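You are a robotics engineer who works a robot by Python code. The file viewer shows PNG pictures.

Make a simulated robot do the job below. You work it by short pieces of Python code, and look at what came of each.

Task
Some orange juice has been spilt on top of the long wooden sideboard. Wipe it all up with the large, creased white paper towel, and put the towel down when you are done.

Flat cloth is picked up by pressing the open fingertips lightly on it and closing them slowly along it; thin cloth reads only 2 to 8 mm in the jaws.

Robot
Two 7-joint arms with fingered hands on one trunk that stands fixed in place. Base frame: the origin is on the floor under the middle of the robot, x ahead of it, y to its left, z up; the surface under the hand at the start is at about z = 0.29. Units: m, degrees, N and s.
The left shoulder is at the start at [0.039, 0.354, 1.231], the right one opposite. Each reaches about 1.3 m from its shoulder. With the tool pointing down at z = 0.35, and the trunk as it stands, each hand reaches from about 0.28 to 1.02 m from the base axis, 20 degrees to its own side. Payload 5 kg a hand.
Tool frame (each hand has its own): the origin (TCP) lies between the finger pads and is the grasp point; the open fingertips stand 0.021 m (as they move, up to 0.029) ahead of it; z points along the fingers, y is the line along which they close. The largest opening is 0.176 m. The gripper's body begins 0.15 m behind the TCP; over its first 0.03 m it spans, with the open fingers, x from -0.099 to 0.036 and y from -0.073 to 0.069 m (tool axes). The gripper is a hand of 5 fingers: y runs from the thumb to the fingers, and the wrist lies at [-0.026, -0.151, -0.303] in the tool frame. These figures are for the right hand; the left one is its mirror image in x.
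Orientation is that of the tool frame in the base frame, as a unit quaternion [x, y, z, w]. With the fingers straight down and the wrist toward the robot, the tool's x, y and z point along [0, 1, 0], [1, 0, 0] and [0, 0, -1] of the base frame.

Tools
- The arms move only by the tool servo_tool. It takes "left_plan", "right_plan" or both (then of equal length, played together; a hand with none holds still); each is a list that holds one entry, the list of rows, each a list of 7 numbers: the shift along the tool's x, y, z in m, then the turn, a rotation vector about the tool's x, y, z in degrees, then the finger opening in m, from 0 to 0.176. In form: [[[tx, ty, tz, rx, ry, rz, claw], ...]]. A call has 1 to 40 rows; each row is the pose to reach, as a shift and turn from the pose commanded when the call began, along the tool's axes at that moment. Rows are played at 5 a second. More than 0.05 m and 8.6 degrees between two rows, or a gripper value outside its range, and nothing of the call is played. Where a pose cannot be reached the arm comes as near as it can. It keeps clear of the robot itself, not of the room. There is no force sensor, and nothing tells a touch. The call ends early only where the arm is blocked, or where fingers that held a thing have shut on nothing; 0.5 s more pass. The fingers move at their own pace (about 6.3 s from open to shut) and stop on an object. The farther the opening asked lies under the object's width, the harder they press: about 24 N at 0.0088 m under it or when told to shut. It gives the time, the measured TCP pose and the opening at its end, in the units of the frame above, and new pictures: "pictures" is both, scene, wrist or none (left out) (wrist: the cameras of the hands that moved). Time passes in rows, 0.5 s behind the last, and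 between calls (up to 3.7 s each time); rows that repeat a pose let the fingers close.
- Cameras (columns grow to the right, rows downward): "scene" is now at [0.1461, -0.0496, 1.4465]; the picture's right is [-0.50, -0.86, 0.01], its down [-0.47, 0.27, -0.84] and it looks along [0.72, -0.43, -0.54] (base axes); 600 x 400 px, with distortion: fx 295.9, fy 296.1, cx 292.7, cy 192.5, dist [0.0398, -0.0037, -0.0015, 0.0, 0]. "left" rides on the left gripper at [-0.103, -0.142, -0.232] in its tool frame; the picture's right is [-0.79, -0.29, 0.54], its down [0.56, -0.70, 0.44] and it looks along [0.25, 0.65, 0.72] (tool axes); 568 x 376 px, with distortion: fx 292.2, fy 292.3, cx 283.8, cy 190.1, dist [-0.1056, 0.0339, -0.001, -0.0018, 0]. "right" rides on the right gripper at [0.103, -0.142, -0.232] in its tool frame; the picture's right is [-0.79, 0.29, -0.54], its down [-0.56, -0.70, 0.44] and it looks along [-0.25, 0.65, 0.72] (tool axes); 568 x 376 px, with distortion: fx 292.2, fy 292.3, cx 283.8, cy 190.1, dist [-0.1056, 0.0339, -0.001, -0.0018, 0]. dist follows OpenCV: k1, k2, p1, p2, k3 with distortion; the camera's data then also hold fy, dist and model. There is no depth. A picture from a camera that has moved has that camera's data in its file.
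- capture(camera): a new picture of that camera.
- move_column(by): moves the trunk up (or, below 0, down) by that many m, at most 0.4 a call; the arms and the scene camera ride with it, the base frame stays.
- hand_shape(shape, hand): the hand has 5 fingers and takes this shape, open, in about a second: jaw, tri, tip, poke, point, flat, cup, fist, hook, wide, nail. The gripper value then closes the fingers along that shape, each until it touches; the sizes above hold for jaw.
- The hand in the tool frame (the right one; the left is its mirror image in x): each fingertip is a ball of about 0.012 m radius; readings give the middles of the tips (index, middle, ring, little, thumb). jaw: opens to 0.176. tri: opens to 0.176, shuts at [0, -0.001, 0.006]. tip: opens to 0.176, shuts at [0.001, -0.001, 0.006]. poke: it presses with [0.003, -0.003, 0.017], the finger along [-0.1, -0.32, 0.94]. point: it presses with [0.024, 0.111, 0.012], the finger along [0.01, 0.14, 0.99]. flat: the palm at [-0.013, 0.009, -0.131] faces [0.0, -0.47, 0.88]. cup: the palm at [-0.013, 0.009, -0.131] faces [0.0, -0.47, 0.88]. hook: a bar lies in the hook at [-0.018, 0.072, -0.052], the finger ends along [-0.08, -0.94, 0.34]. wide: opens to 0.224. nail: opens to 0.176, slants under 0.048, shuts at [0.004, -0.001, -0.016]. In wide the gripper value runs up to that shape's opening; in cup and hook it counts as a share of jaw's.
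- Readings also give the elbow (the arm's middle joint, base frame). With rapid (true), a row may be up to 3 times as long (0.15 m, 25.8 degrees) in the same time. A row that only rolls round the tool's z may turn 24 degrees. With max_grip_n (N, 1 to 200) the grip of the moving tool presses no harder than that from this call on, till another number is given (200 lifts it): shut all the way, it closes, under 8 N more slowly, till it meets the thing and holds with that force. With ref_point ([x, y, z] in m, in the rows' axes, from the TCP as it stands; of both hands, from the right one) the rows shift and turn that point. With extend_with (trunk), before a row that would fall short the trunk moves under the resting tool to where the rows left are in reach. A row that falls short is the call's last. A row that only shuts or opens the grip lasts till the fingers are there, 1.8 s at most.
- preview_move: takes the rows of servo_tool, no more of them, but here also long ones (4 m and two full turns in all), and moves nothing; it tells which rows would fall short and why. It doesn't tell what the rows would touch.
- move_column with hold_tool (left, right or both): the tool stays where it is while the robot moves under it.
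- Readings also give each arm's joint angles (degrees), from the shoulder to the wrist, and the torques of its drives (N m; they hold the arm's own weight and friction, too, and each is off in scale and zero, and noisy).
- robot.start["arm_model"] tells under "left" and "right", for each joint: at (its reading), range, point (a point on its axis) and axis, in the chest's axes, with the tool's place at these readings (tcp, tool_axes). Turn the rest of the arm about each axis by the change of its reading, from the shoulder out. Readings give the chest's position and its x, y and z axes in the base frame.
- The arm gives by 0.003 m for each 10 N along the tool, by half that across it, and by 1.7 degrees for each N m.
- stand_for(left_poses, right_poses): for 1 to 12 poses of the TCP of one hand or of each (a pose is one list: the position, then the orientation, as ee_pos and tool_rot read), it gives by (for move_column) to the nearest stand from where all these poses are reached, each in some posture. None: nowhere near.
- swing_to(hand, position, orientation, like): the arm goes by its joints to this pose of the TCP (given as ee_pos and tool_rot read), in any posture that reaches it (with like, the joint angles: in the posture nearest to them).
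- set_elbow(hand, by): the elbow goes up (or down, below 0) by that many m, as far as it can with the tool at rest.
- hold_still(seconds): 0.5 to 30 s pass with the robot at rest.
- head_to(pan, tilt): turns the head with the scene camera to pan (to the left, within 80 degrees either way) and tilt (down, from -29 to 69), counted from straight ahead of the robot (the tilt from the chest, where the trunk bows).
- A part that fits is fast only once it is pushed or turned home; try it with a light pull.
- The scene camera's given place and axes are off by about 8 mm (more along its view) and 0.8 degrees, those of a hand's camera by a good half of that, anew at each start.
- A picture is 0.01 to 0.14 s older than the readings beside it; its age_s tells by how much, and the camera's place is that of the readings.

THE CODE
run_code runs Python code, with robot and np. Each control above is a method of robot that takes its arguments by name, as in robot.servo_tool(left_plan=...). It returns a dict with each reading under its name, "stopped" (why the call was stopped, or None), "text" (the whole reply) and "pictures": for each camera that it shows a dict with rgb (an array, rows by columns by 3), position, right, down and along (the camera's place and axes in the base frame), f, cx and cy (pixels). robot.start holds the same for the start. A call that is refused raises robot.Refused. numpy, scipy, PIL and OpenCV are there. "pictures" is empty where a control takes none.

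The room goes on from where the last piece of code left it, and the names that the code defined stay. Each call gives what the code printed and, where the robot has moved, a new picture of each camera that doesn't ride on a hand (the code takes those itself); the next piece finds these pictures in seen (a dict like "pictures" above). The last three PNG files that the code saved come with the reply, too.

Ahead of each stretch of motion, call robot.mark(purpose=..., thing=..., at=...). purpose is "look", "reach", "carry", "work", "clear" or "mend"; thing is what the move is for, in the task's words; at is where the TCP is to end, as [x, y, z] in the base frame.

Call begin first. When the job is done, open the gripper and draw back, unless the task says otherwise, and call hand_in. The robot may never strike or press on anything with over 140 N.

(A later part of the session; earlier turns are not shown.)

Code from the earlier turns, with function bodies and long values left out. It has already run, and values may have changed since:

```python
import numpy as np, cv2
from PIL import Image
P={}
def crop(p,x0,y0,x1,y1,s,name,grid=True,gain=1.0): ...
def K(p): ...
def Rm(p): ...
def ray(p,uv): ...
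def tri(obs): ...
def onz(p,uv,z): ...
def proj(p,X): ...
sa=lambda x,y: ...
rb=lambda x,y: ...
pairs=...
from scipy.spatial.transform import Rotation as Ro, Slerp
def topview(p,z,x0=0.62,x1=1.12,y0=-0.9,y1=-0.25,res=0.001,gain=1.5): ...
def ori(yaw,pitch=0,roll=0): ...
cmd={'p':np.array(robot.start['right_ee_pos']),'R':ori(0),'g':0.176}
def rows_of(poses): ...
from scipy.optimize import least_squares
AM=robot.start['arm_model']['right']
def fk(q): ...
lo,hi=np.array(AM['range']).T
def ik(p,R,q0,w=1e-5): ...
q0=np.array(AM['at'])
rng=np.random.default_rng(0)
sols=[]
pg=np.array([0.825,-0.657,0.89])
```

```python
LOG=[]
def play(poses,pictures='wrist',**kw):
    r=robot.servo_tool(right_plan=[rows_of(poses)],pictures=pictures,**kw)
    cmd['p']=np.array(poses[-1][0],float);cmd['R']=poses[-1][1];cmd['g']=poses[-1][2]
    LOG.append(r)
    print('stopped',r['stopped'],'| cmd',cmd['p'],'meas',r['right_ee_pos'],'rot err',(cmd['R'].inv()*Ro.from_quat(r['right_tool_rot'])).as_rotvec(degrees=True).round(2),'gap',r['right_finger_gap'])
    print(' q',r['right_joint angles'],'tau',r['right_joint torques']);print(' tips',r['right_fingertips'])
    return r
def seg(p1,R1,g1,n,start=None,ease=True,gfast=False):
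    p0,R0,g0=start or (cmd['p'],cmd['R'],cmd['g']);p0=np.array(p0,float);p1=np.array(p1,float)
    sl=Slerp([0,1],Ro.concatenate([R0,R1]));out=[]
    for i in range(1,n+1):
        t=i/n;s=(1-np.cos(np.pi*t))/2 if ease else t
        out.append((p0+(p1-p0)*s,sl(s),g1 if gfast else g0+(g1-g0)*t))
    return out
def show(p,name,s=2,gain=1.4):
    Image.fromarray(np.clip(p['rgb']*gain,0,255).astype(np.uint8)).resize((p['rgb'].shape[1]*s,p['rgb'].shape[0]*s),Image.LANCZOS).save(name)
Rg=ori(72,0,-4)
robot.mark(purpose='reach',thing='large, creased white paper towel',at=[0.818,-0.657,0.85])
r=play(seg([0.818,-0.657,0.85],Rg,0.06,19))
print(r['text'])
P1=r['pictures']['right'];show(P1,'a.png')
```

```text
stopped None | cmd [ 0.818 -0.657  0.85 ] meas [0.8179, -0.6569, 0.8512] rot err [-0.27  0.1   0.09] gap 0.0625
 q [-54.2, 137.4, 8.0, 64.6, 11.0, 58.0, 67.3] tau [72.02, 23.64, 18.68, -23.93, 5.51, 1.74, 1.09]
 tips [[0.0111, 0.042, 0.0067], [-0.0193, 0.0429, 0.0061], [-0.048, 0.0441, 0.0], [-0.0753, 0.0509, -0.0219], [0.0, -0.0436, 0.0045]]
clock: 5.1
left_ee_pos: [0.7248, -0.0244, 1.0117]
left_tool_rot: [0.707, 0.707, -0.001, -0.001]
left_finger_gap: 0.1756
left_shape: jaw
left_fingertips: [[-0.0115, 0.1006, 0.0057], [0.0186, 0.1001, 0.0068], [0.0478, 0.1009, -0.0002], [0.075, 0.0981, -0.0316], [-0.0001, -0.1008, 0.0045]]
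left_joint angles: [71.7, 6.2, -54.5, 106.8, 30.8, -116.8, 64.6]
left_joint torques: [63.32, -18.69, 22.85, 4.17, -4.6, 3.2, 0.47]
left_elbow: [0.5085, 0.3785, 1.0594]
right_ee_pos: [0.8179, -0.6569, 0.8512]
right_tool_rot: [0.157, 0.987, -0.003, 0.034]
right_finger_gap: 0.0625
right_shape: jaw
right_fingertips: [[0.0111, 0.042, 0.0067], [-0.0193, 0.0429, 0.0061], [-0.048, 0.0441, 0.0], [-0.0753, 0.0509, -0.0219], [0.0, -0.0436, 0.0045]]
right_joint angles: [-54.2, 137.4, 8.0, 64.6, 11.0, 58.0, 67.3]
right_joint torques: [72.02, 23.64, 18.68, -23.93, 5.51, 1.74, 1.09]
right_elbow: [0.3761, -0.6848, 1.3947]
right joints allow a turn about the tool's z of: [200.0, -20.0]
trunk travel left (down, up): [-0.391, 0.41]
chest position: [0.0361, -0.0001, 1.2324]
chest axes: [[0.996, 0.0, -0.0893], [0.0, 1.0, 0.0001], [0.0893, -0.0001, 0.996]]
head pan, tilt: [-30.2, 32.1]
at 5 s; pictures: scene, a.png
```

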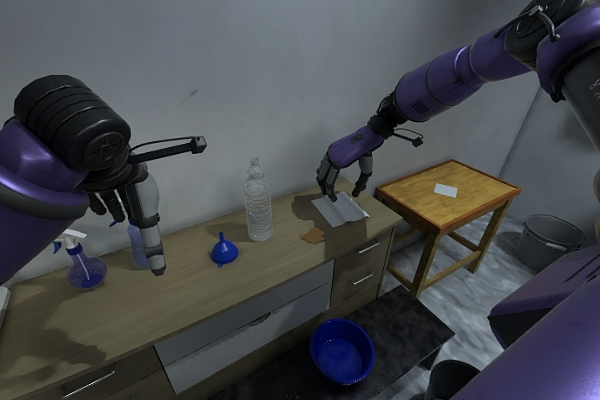

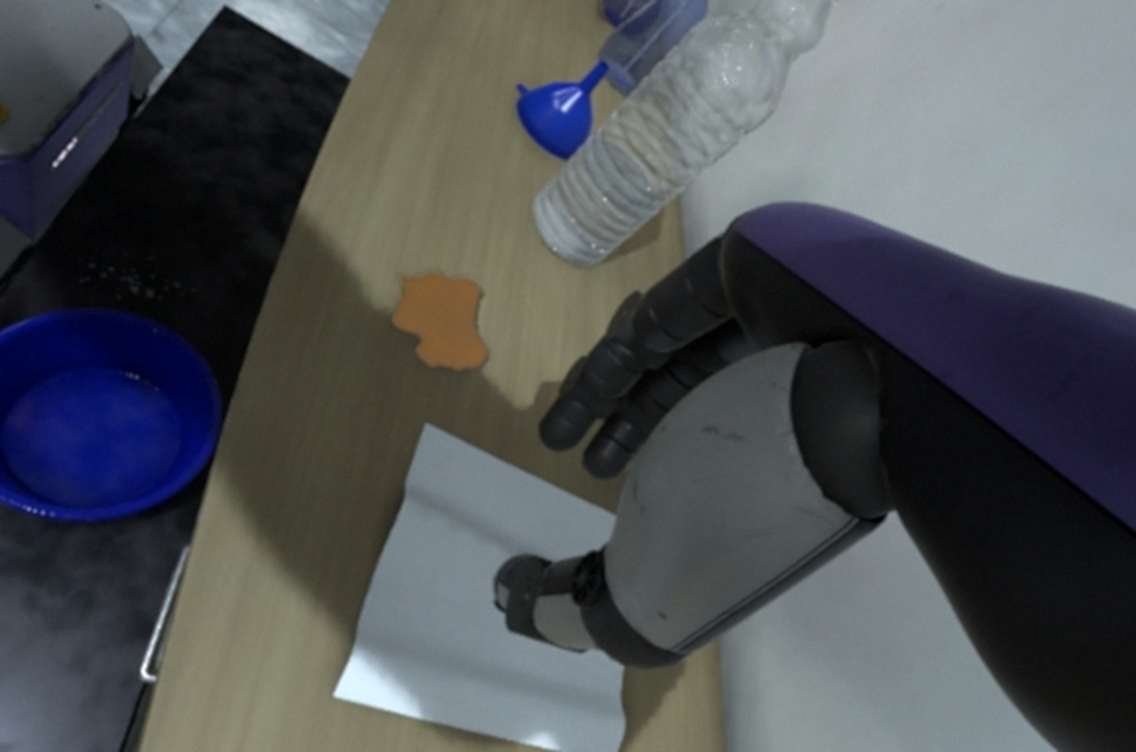

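```python
r1=robot.capture(camera='right');P1=r1['pictures']['right'];S1=seen['scene']
crop(P1,150,120,330,376,4,'a.png',gain=1.6)
crop(S1,290,150,410,250,8,'b.png',gain=1.6)
def tipsW(r):
    return np.array(r['right_ee_pos'])+Ro.from_quat(r['right_tool_rot']).apply(np.array(r['right_fingertips']))
print(proj(P1,tipsW(r)));print(proj(S1,tipsW(r)))
print(proj(P['right'],tipsW(robot.start)));print(proj(P['scene'],tipsW(robot.start)))
h=lambda x,y:(x/2-.5,y/2-.5)
for k,uv in {'tNL':h(426,423),'tNR':h(334,696),'notch':h(419,337)}.items():
    print(k,*tri([(P['right'],pairs[k][1]),(P1,uv)]))
print(tri([(P1,h(520,87)),(P['left'],(421,209.5))]))
print({k:v for k,v in S1.items() if k!='rgb'})
```

```text
[[281.4315 215.2241]
 [303.7053 229.0478]
 [326.824  239.5509]
 [358.8749 240.6056]
 [264.8241 292.4163]]
[[333.014  203.0773]
 [330.1636 197.8426]
 [327.6382 191.9167]
 [324.2596 183.097 ]
 [354.5615 198.1267]]
[[294.2662 177.8559]
 [313.5782 191.6144]
 [334.6602 201.9312]
 [368.7409 204.6391]
 [238.2404 357.6109]]
[[399.1142 196.0702]
 [405.9386 193.4022]
 [412.7385 189.1358]
 [421.8263 178.5789]
 [462.1094 231.5214]]
tNL [ 0.7781 -0.5857  0.7529] [0.0013679003813017838, 0.0013679003813017326]
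tNR [ 0.7554 -0.7461  0.7515] [0.0012777619752254753, 0.001277761975225339]
notch [ 0.7618 -0.5254  0.7529] [0.001178871393174589, 0.001178871393174609]
(array([ 0.8094, -0.1726,  0.7511]), [0.0004226315553587664, 0.0004226315553588469])
{'position': array([ 0.146 , -0.0497,  1.4469]), 'right': array([-0.5029, -0.8643,  0.0071]), 'down': array([-0.4715,  0.2674, -0.8404]), 'along': array([ 0.7244, -0.426 , -0.542 ]), 'f': 295.9, 'cx': 292.7, 'cy': 192.5, 'fy': 296.1, 'dist': array([ 0.0398, -0.0037, -0.0015,  0.    ,  0.    ]), 'model': 'radial', 'age_s': 0.039}
at 5 s; pictures: a.png, b.png
```

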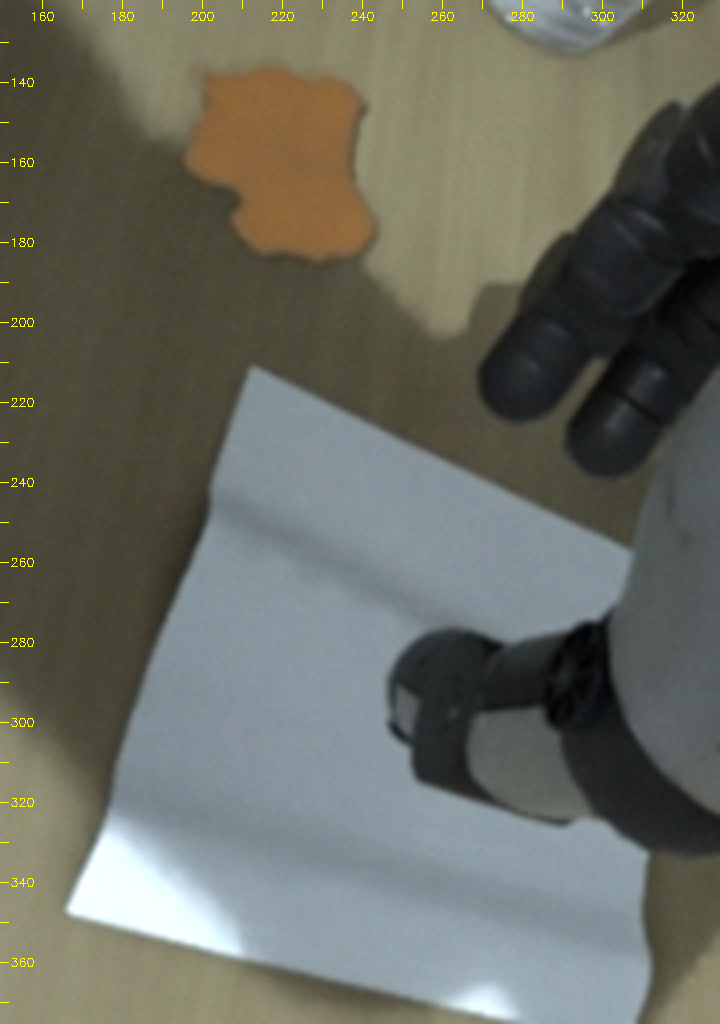

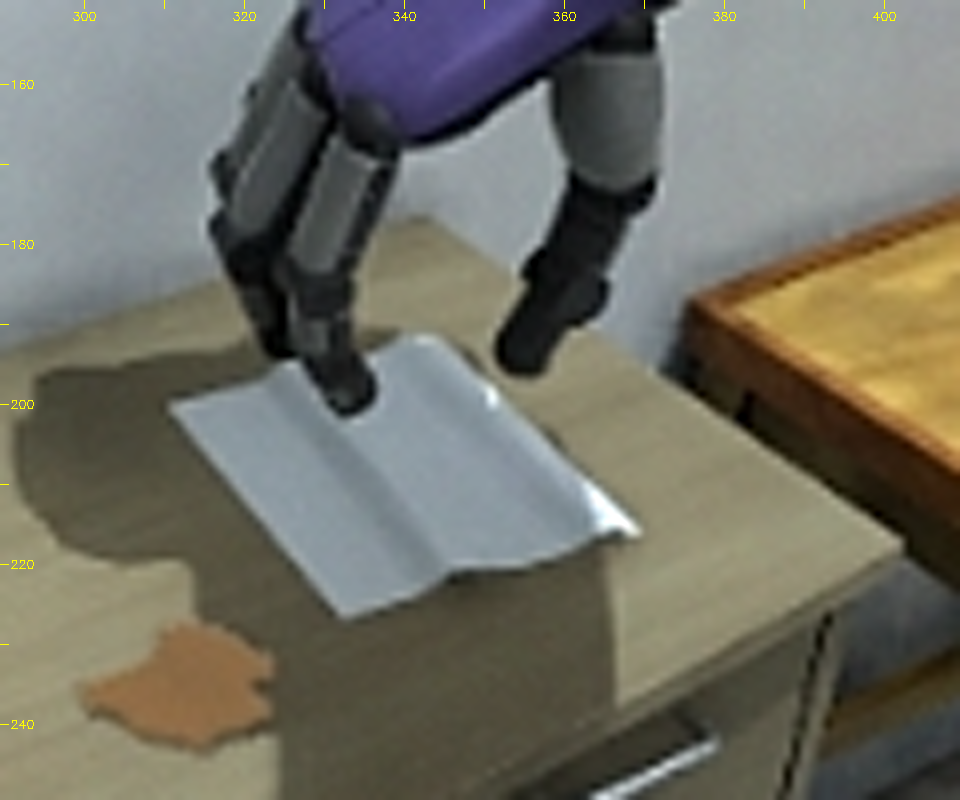

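```python
def corr(p,e):
    q=dict(p);R=Rm(p).T
    q['position']=np.array(p['position'])+R@e[:3]
    R2=R@Ro.from_rotvec(e[3:]).as_matrix()
    q['right'],q['down'],q['along']=R2.T
    return q
c1=lambda x,y:(150+x/4-.5,120+y/4-.5); s1=lambda x,y:(290+x/8-.5,150+y/8-.5)
obs=[]
for k,(a,b) in pairs.items():
    if 'ridge' in k: continue
    obs+=[(k,'s',P['scene'],a),(k,'r',P['right'],b)]
obs+=[('tNL','r',P1,c1(251,364)),('tNR','r',P1,c1(65,912)),('notch','r',P1,c1(240,195)),('tab','r',P1,h(521,89)),('tab','l',P['left'],(421,208.8)),('tab','s',P['scene'],(219.5,264.7)),
('ft','r',P1,h(604,66)),('ft','l',P['left'],(411.3,158)),('ft','s',P['scene'],(220.8,232.7))]
T1=tipsW(r);T0=tipsW(robot.start)
known=[(T1[0],'r',P1,c1(518,381)),(T1[1],'r',P1,c1(608,436)),(T1[0],'s',S1,s1(349,389)),(T1[4],'s',S1,s1(523,350)),(T0[0],'r',P['right'],rb(872,545)),(T0[1],'r',P['right'],rb(966,615)),(T0[0],'s',P['scene'],sa(957,200))]
names=sorted({o[0] for o in obs});flat=['tFL','tNL','tNR','tFR','corner','notch','tab']
X0=np.array([tri([(o[2],o[3]) for o in obs if o[0]==n])[0] for n in names])
def res(v):
    E={'s':v[:6],'r':v[6:12],'l':v[12:18]};z=v[18];X=v[19:].reshape(-1,3);o=[]
    for n,c,p,uv in obs:o+=list((proj(corr(p,E[c]),X[names.index(n)])[0]-uv)/0.6)
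    for x,c,p,uv in known:o+=list((proj(corr(p,E[c]),x)[0]-uv)/1.0)
    for n in flat:o.append((X[names.index(n),2]-z)/0.0015)
    o+=list(v[:3]/0.006)+list(v[3:6]/0.01)
    for k in (6,12):o+=list(v[k:k+3]/0.003)+list(v[k+3:k+6]/0.006)
    return np.array(o)
s=least_squares(res,np.r_[np.zeros(18),0.755,X0.ravel()],x_scale=0.01)
cov=np.linalg.inv(s.jac.T@s.jac)
print(s.cost,s.x[:18].reshape(3,6),'z',s.x[18],np.sqrt(cov[18,18]))
for n,x in zip(names,s.x[19:].reshape(-1,3)):print(n,x)
Es,Er=s.x[:6],s.x[6:12];ZT=s.x[18]
Image.fromarray(np.hstack([topview(corr(P['right'],Er),ZT),topview(corr(P1,Er),ZT)])).save('a.png')
Image.fromarray(topview(corr(P['scene'],Es),ZT,x0=0.6,x1=1.12,y0=-0.9,y1=0.6)).save('b.png')
print(T1)
```

```text
8.755794105400453 [[-0.0033  0.0044 -0.0048 -0.0113  0.0019  0.0074]
 [ 0.0016  0.0006  0.0013  0.0019  0.     -0.0056]
 [ 0.0011 -0.0012 -0.0011  0.0019  0.0029 -0.0005]] z 0.7520568143949244 0.0021617655052751975
corner [ 0.6912 -0.8482  0.7518]
dr [ 0.7066 -0.5493  0.6703]
ft [ 0.8525 -0.2053  0.8377]
h1 [ 0.6885 -0.6418  0.6716]
h2 [ 0.685  -0.7381  0.681 ]
notch [ 0.7636 -0.526   0.752 ]
tFL [ 0.9612 -0.6114  0.752 ]
tFR [ 0.9402 -0.7722  0.7518]
tNL [ 0.7789 -0.5862  0.7528]
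tNR [ 0.7569 -0.7469  0.7521]
tab [ 0.8104 -0.1768  0.7521]
[[ 0.8208 -0.6136  0.844 ]
 [ 0.8499 -0.6222  0.8466]
 [ 0.8771 -0.6298  0.8547]
 [ 0.9036 -0.6315  0.8784]
 [ 0.8047 -0.6984  0.8465]]
at 5 s; pictures: a.png, b.png
```

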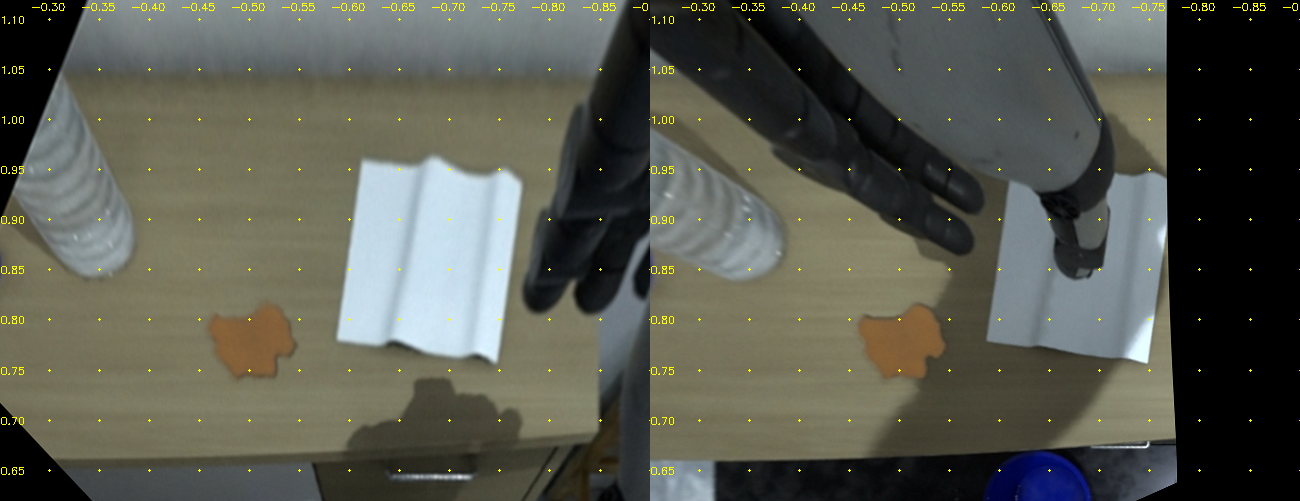

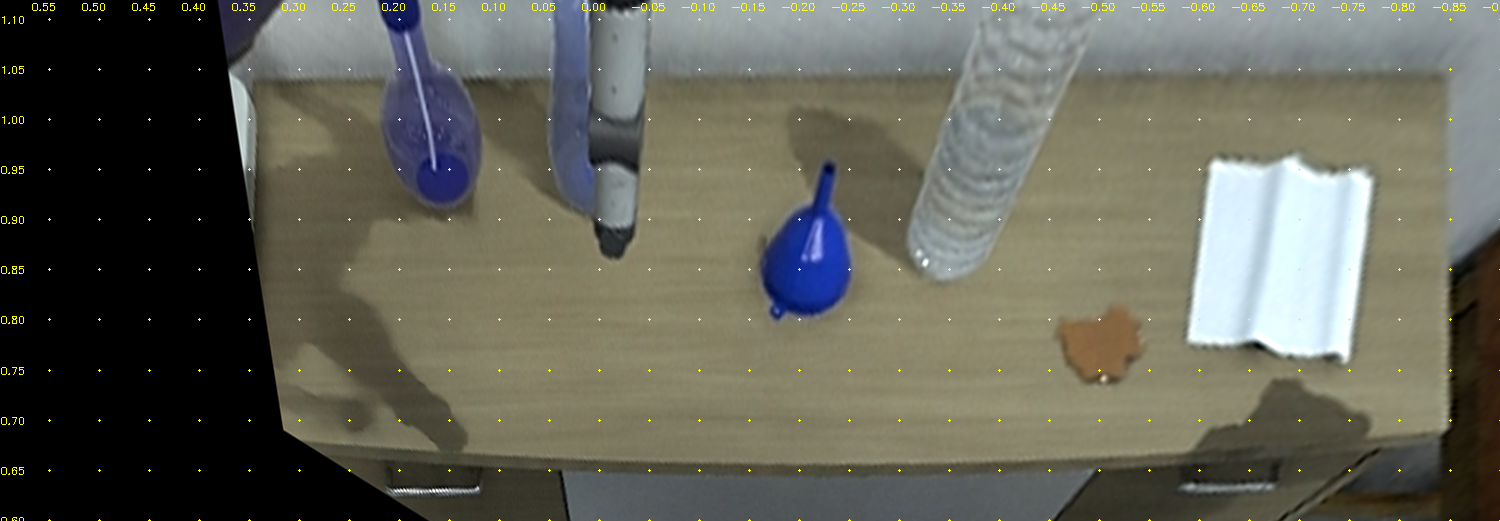

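```python
qn=np.array(r['right_joint angles'])
for x,yaw,roll in [(0.82,72,-4),(0.83,72,-4),(0.835,70,-4),(0.83,68,-4),(0.835,68,-4),(0.84,68,-4),(0.83,70,-3)]:
    R=ori(yaw,-1,roll);p=np.array([x,-0.66,0.760])
    q,e=ik(p-[0.0105,0,-0.0115],R,qn)
    print(x,yaw,roll,q.round(1),round(e,4),robot.preview_move(right_plan=[rows_of([(p,R,0.06)])])['text'].split('\n')[0])
```

```text
0.82 72 -4 [-65.3 137.4  12.4  58.7  13.9  57.3  63.1] 0.0 every row is in reach
0.83 72 -4 [-66.  141.9   5.3  56.3  23.7  59.8  59.1] 0.0 right hand would fall short: row 1 (row 1: joint 1, 2 at its end (1 is at the shoulder); short by 0.009 m and 0.0 degrees; another posture of the arm reaches the last pose; with extend_with the robot looks for a place from which the rows are in reach)
0.835 70 -4 [-66.  141.    7.2  56.5  21.8  58.1  61.5] 0.0 right hand would fall short: row 1 (row 1: joint 1, 2 at its end (1 is at the shoulder); short by 0.01 m and 0.0 degrees; another posture of the arm reaches the last pose; with extend_with the robot looks for a place from which the rows are in reach)
0.83 68 -4 [-65.1 137.6  12.2  59.2  15.1  54.6  65.6] 0.0 every row is in reach
0.835 68 -4 [-65.8 138.   12.5  58.1  15.3  55.2  65.8] 0.0 every row is in reach
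0.84 68 -4 [-66.  140.3   8.8  56.9  20.4  56.4  63.7] 0.0 right hand would fall short: row 1 (row 1: joint 1, 2 at its end (1 is at the shoulder); short by 0.008 m and 0.0 degrees; another posture of the arm reaches the last pose; with extend_with the robot looks for a place from which the rows are in reach)
0.83 70 -3 [-66.  141.9   5.3  56.3  23.8  59.4  61.2] 0.0 right hand would fall short: row 1 (row 1: joint 1, 2 at its end (1 is at the shoulder); short by 0.009 m and 0.0 degrees; another posture of the arm reaches the last pose; with extend_with the robot looks for a place from which the rows are in reach)
at 5 s; pictures: scene
```

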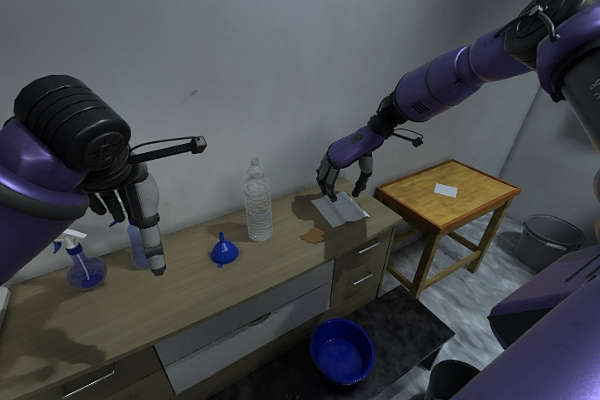

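```python
Rg=ori(68,-1,-4)
robot.mark(purpose='reach',thing='large, creased white paper towel',at=[0.83,-0.659,0.768])
r=play(seg([0.83,-0.659,0.768],Rg,0.054,10))
P2=r['pictures']['right'];show(P2,'a.png');print(tipsW(r))
crop(robot.capture(camera='scene')['pictures']['scene'],290,150,410,250,8,'b.png',gain=1.6)
```

```text
stopped None | cmd [ 0.83  -0.659  0.768] meas [0.8295, -0.659, 0.7724] rot err [ 0.5   0.24 -0.13] gap 0.0538
 q [-63.1, 137.2, 11.7, 61.0, 14.3, 53.8, 66.0] tau [68.75, 17.42, 15.13, -20.36, 4.52, 0.65, 0.77]
 tips [[0.0097, 0.0388, 0.0067], [-0.02, 0.0388, 0.0067], [-0.0486, 0.0397, 0.0002], [-0.0746, 0.0436, -0.0227], [0.0006, -0.0392, 0.0044]]
[[ 0.8354 -0.6195  0.7654]
 [ 0.8629 -0.6306  0.7674]
 [ 0.8893 -0.6403  0.7757]
 [ 0.9134 -0.646   0.8003]
 [ 0.8146 -0.6952  0.7676]]
at 8 s; pictures: scene, a.png, b.png
```

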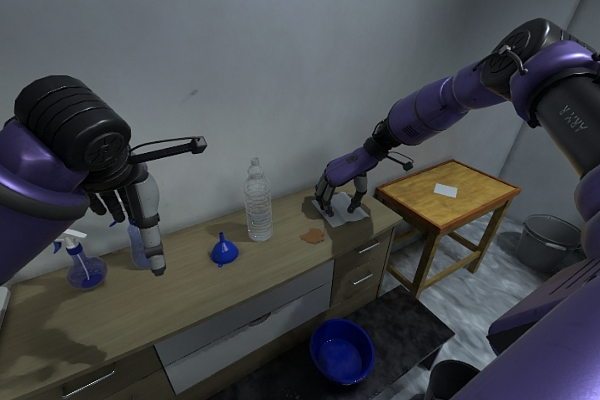

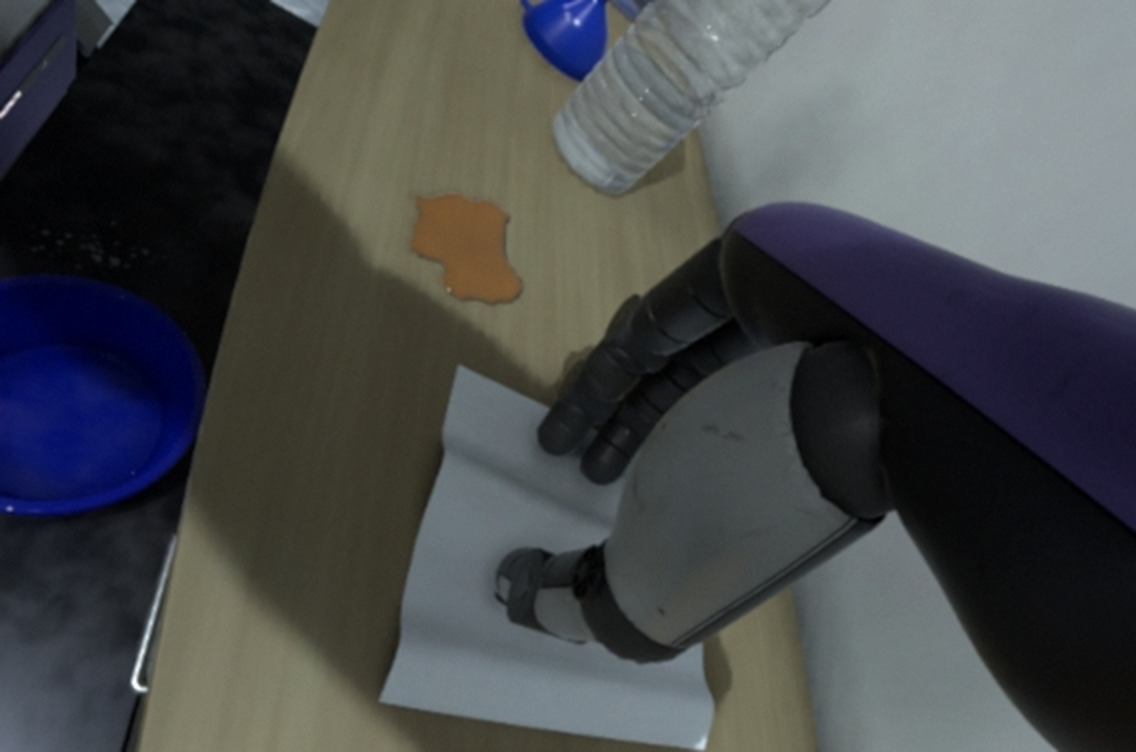

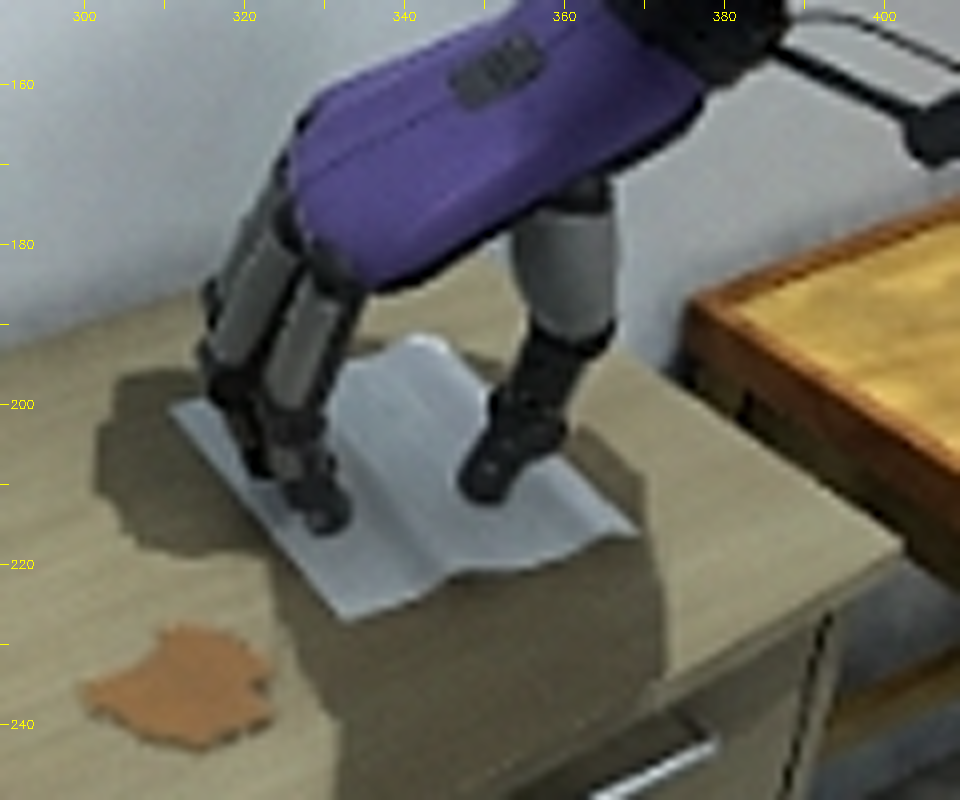

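```python
robot.mark(purpose='reach',thing='large, creased white paper towel',at=[0.83,-0.659,0.769])
ps=seg([0.83,-0.659,0.769],Rg,0.0,13)
r=play(ps+[ps[-1]]*2)
P3=r['pictures']['right'];show(P3,'a.png');print(tipsW(r))
crop(robot.capture(camera='scene')['pictures']['scene'],290,150,410,250,8,'b.png',gain=1.6)
```

```text
stopped None | cmd [ 0.83  -0.659  0.769] meas [0.8302, -0.6581, 0.7713] rot err [-0.11  0.13 -0.22] gap 0.0102
 q [-63.4, 136.9, 12.0, 60.7, 14.5, 54.2, 65.6] tau [70.0, 18.51, 16.63, -19.82, 4.79, 1.7, 0.92]
 tips [[0.0108, 0.0173, 0.0052], [-0.0198, 0.0136, 0.0038], [-0.0479, 0.0139, -0.0008], [-0.0747, 0.0176, -0.0216], [0.0023, -0.0068, 0.0009]]
[[ 0.827  -0.6381  0.7657]
 [ 0.8538 -0.6529  0.7691]
 [ 0.8797 -0.663   0.7756]
 [ 0.9044 -0.6693  0.7982]
 [ 0.8256 -0.6636  0.7701]]
at 12 s; pictures: scene, a.png, b.png
```

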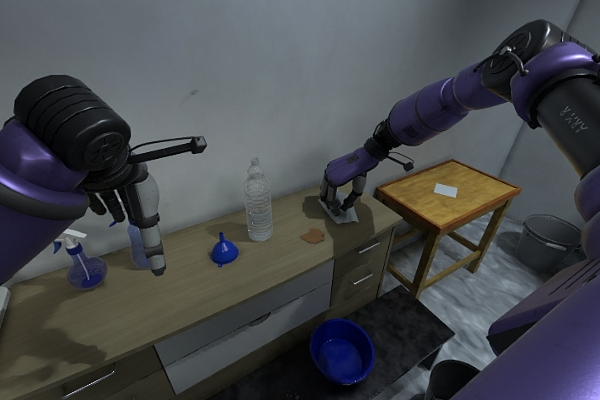

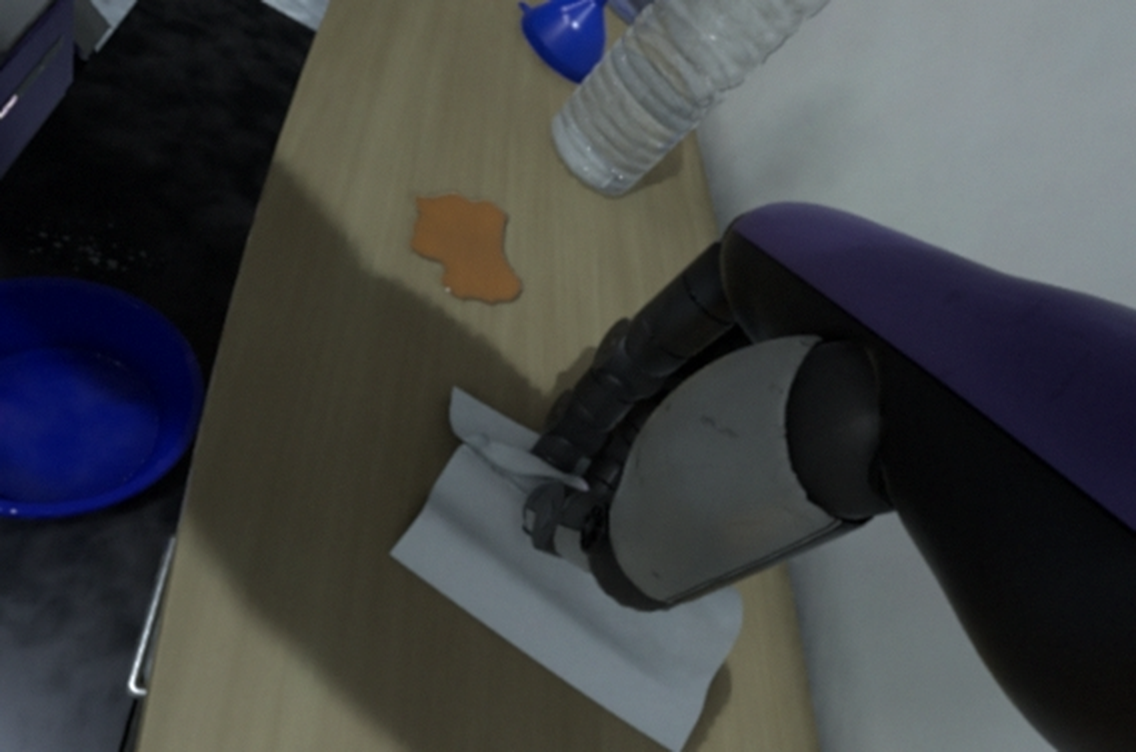

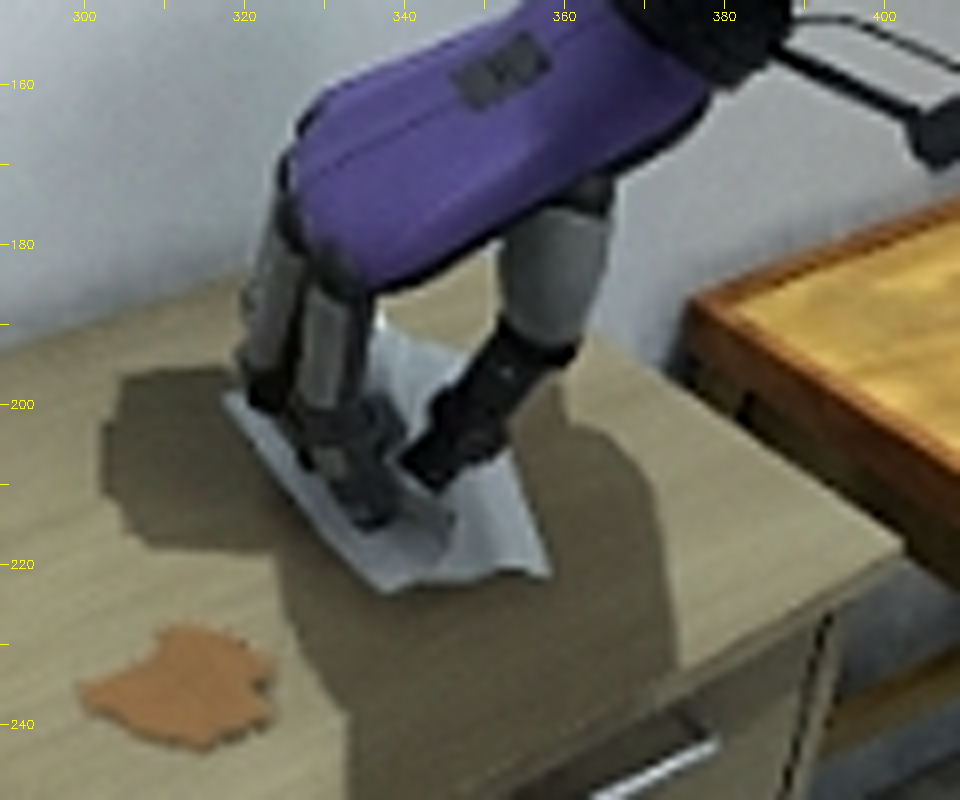

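```python
from scipy.interpolate import CubicSpline, PchipInterpolator
def curve(pts,R1,g,n,ease=True):
    pts=np.vstack([cmd['p'],np.array(pts,float)]);d=np.r_[0,np.cumsum(np.linalg.norm(np.diff(pts,axis=0),axis=1))]
    f=PchipInterpolator(d/d[-1],pts);sl=Slerp([0,1],Ro.concatenate([cmd['R'],R1]));out=[]
    for i in range(1,n+1):
        t=i/n;s=(1-np.cos(np.pi*t))/2 if ease else t
        out.append((f(s),sl(s),g))
    return out
Rw=ori(68,-1,-2)
robot.mark(purpose='carry',thing='large, creased white paper towel',at=[0.77,-0.52,0.815])
r=play(curve([[0.826,-0.652,0.805],[0.80,-0.59,0.825],[0.77,-0.52,0.815]],Rw,0.0,13))
P4=r['pictures']['right'];show(P4,'a.png');print(tipsW(r))
crop(robot.capture(camera='scene')['pictures']['scene'],250,160,390,270,7,'b.png',gain=1.6)
```

```text
stopped None | cmd [ 0.77  -0.52   0.815] meas [0.7699, -0.5204, 0.816] rot err [-0.34 -0.08  0.14] gap 0.009
 q [-48.5, 137.4, 9.9, 86.9, 9.6, 38.4, 73.8] tau [68.82, 20.53, 23.78, -18.98, 4.62, 1.7, 0.81]
 tips [[0.0105, 0.0171, 0.0073], [-0.0186, 0.0109, 0.0038], [-0.0482, 0.0123, -0.0001], [-0.0755, 0.0163, -0.0211], [0.0023, -0.0068, 0.0009]]
[[ 0.7669 -0.5005  0.8087]
 [ 0.7914 -0.5173  0.8131]
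 [ 0.8191 -0.5272  0.8181]
 [ 0.845  -0.5339  0.8402]
 [ 0.7652 -0.5258  0.8149]]
at 16 s; pictures: scene, a.png, b.png
```

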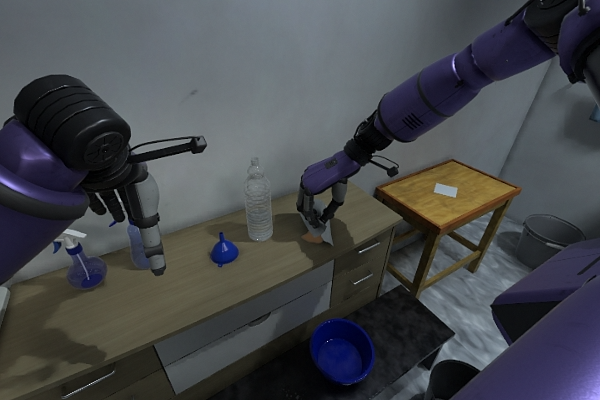

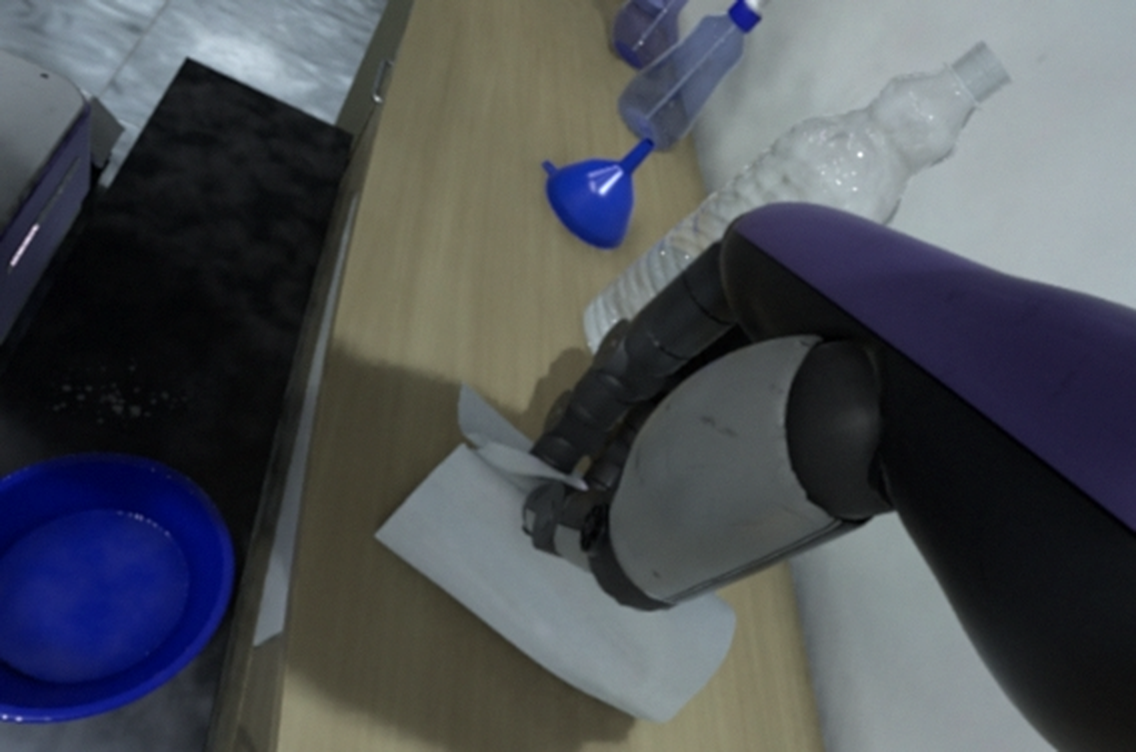

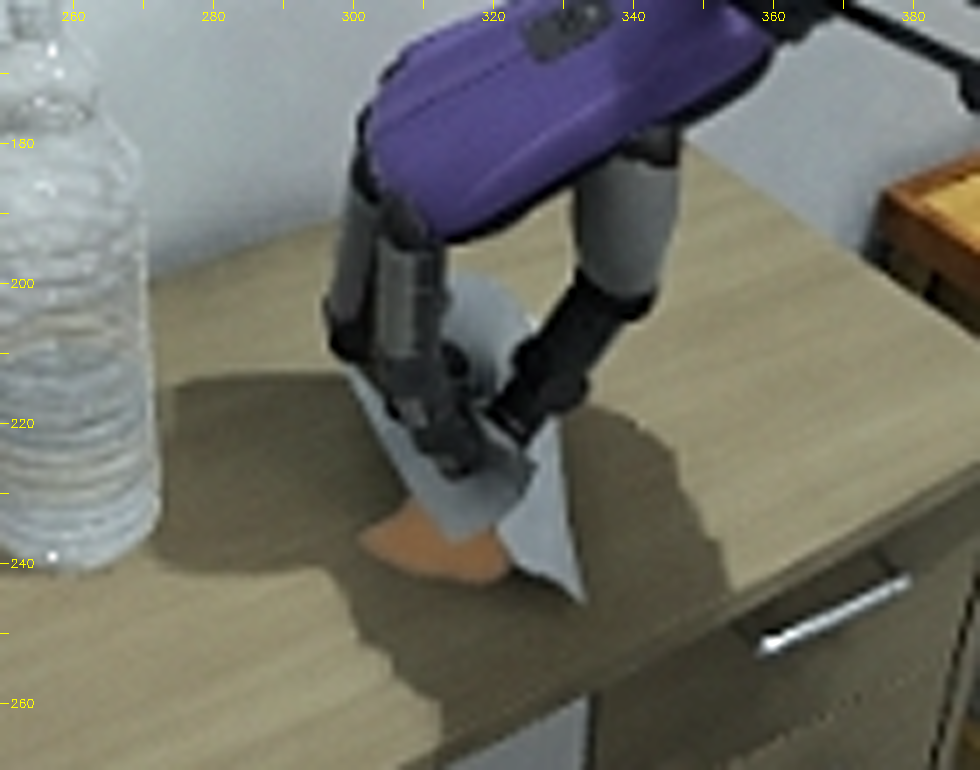

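```python
Rw=ori(66,-2,0);ZW=0.7690;C=np.array([0.774,-0.510])
ps=seg([C[0],C[1]+0.005,ZW],Rw,0.0,7)
N=33
for i in range(1,N+1):
    t=i/N;a=2*np.pi*2*t;k=min(1,0.125+t*1.3)
    ps.append((np.array([C[0]-0.032*k*np.sin(a),C[1]+0.040*k*np.cos(a),ZW]),Rw,0.0))
print(robot.preview_move(right_plan=[rows_of(ps)])['text'])
robot.mark(purpose='work',thing='spilt orange juice',at=list(map(float,ps[-1][0])))
r=play(ps)
P5=r['pictures']['right'];show(P5,'a.png');print(tipsW(r))
crop(robot.capture(camera='scene')['pictures']['scene'],240,160,380,270,7,'b.png',gain=1.6)
```

```text
every row is in reach
right fingertips at the last pose, as now bent (base frame): [[0.771, -0.45, 0.764], [0.795, -0.468, 0.767], [0.822, -0.479, 0.771], [0.848, -0.487, 0.793], [0.769, -0.476, 0.769]]
stopped None | cmd [ 0.774 -0.47   0.769] meas [0.7724, -0.4711, 0.7707] rot err [-0.27 -0.22  0.01] gap 0.009
 q [-54.4, 139.3, 13.7, 87.6, 13.2, 33.6, 73.6] tau [71.13, 19.44, 23.28, -16.42, 3.9, 1.34, 0.84]
 tips [[0.0105, 0.0171, 0.0073], [-0.0186, 0.0109, 0.0038], [-0.0482, 0.0123, -0.0001], [-0.0755, 0.0163, -0.0211], [0.0023, -0.0068, 0.0009]]
[[ 0.7699 -0.451   0.764 ]
 [ 0.7939 -0.4686  0.7674]
 [ 0.8214 -0.4795  0.7715]
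 [ 0.8476 -0.4877  0.7927]
 [ 0.7676 -0.4763  0.7695]]
at 26 s; pictures: scene, a.png, b.png
```

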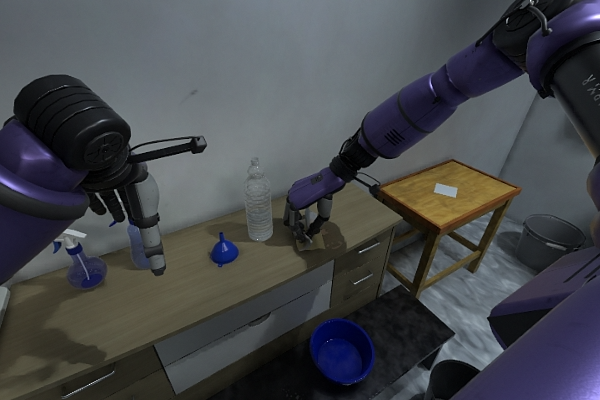

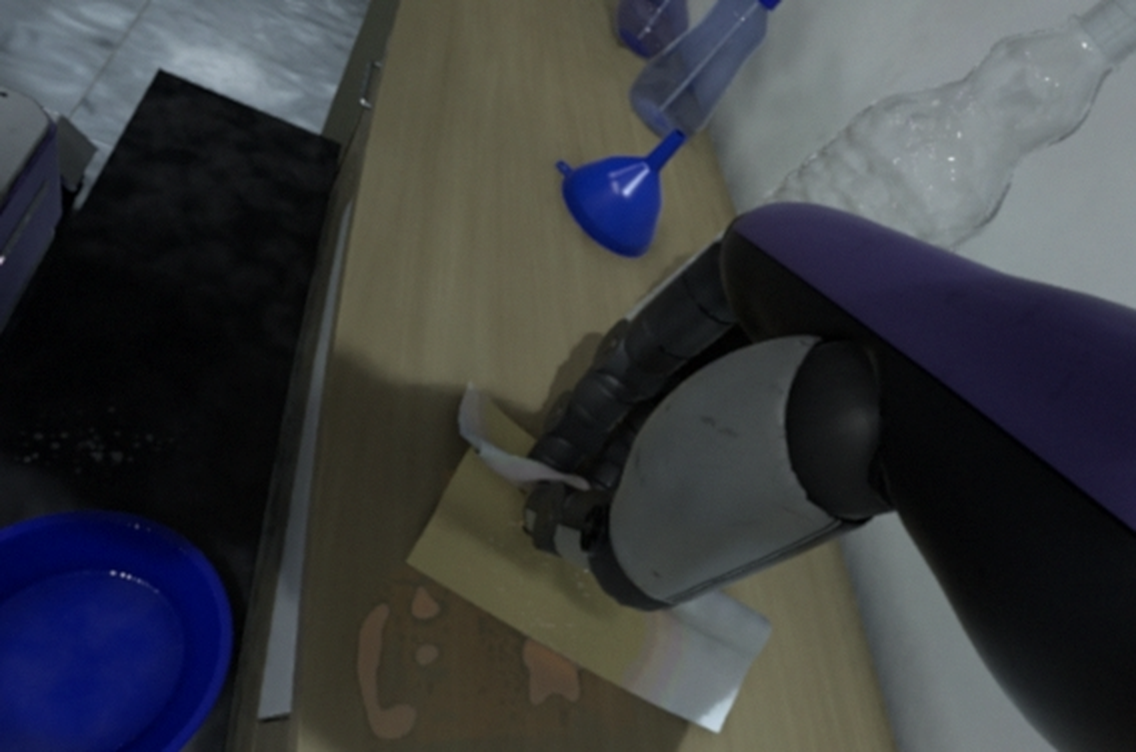

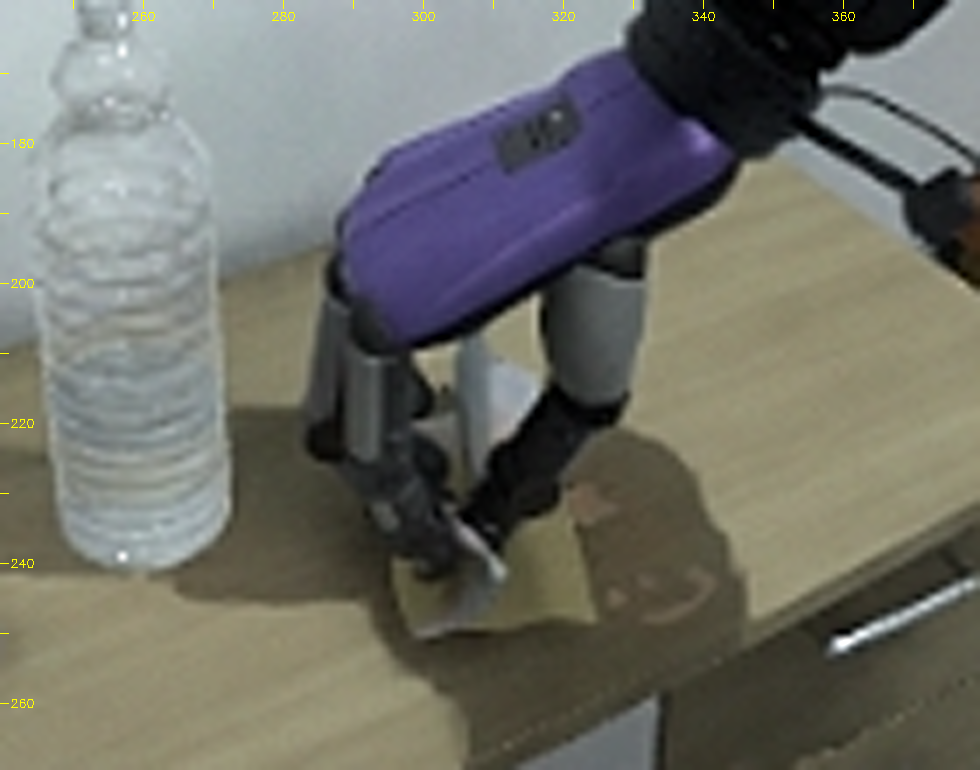

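```python
def grab(c,n=1):
    ps=[robot.capture(camera=c)['pictures'][c] for _ in range(n)]
    p=dict(ps[-1]);p['rgb']=np.mean([q['rgb'] for q in ps],axis=0).astype(np.float32)
    return corr(p,{'scene':Es,'right':Er}.get(c,np.zeros(6)))
def tv(p,gain=2.2,**k):
    a=dict(x0=0.64,x1=0.96,y0=-0.72,y1=-0.36,res=0.0005);a.update(k)
    return topview(p,0.7515,gain=gain,**a)
A=grab('right',4);B=grab('scene',4)
Image.fromarray(np.hstack([tv(A),tv(B)])).save('a.png')
crop(A,150,170,410,376,5,'b.png',gain=2.2)
```

```text
at 27 s; pictures: a.png, b.png
```

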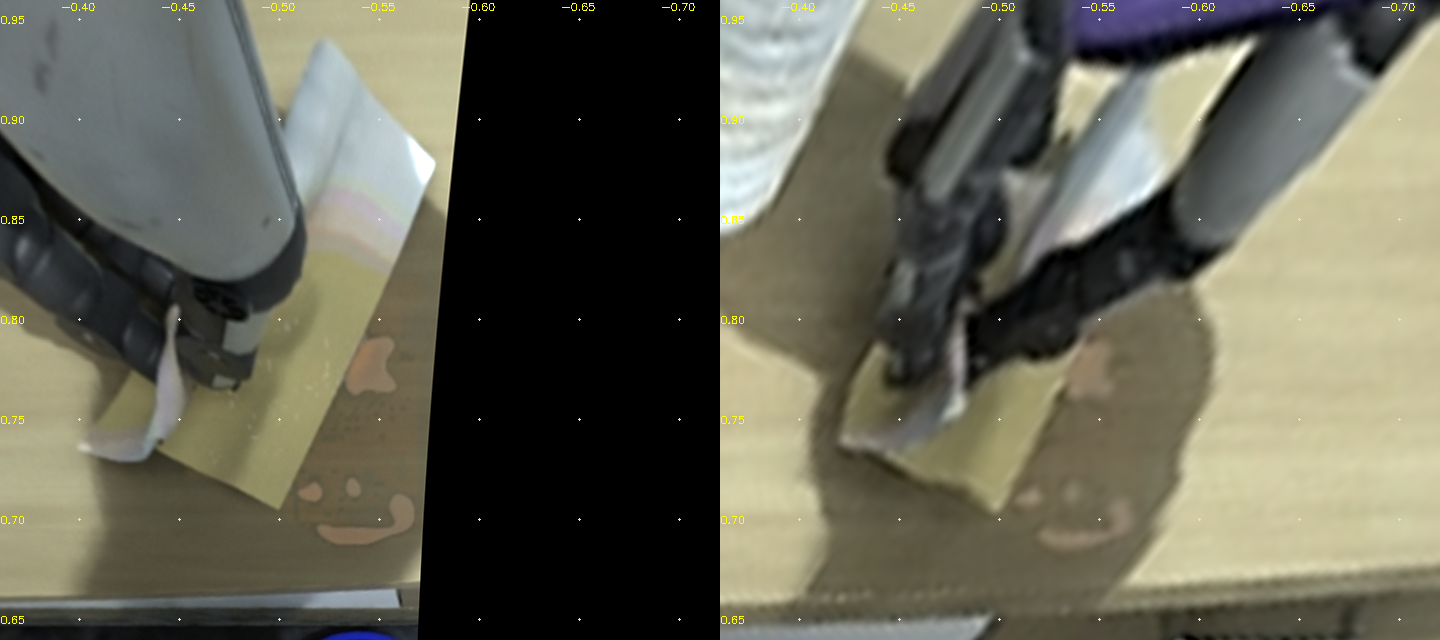

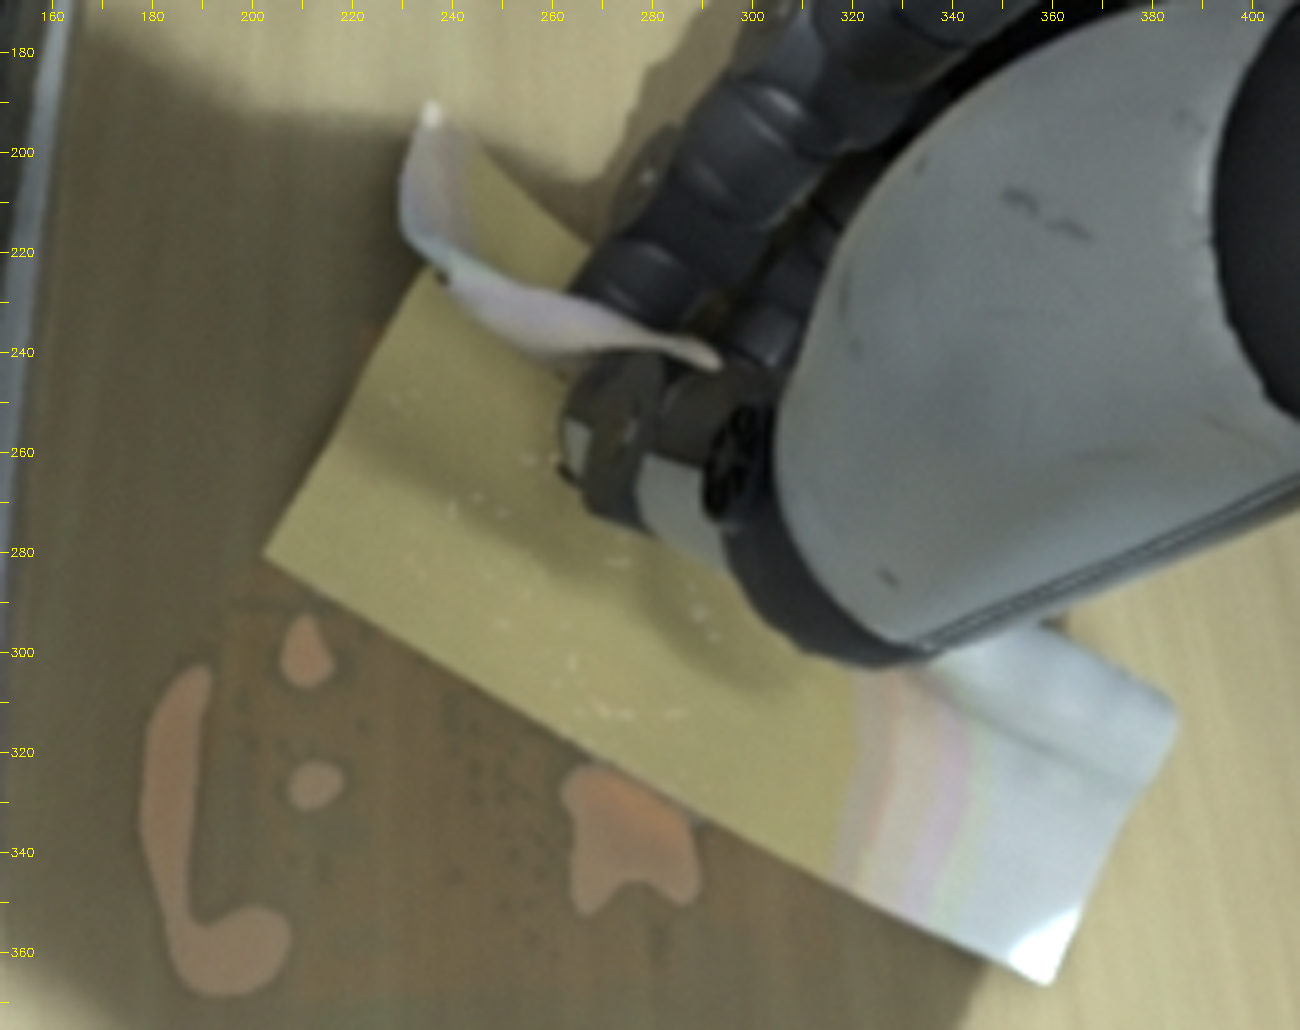

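```python
robot.mark(purpose='work',thing='spilt orange juice',at=list(map(float,cmd['p'])))
r=robot.hold_still(seconds=6)
A2=grab('right',4);B2=grab('scene',4)
Image.fromarray(np.hstack([tv(A2),tv(B2)])).save('a.png')
crop(A2,150,170,410,376,5,'b.png',gain=2.2)
```

```text
at 33 s; pictures: scene, a.png, b.png
```

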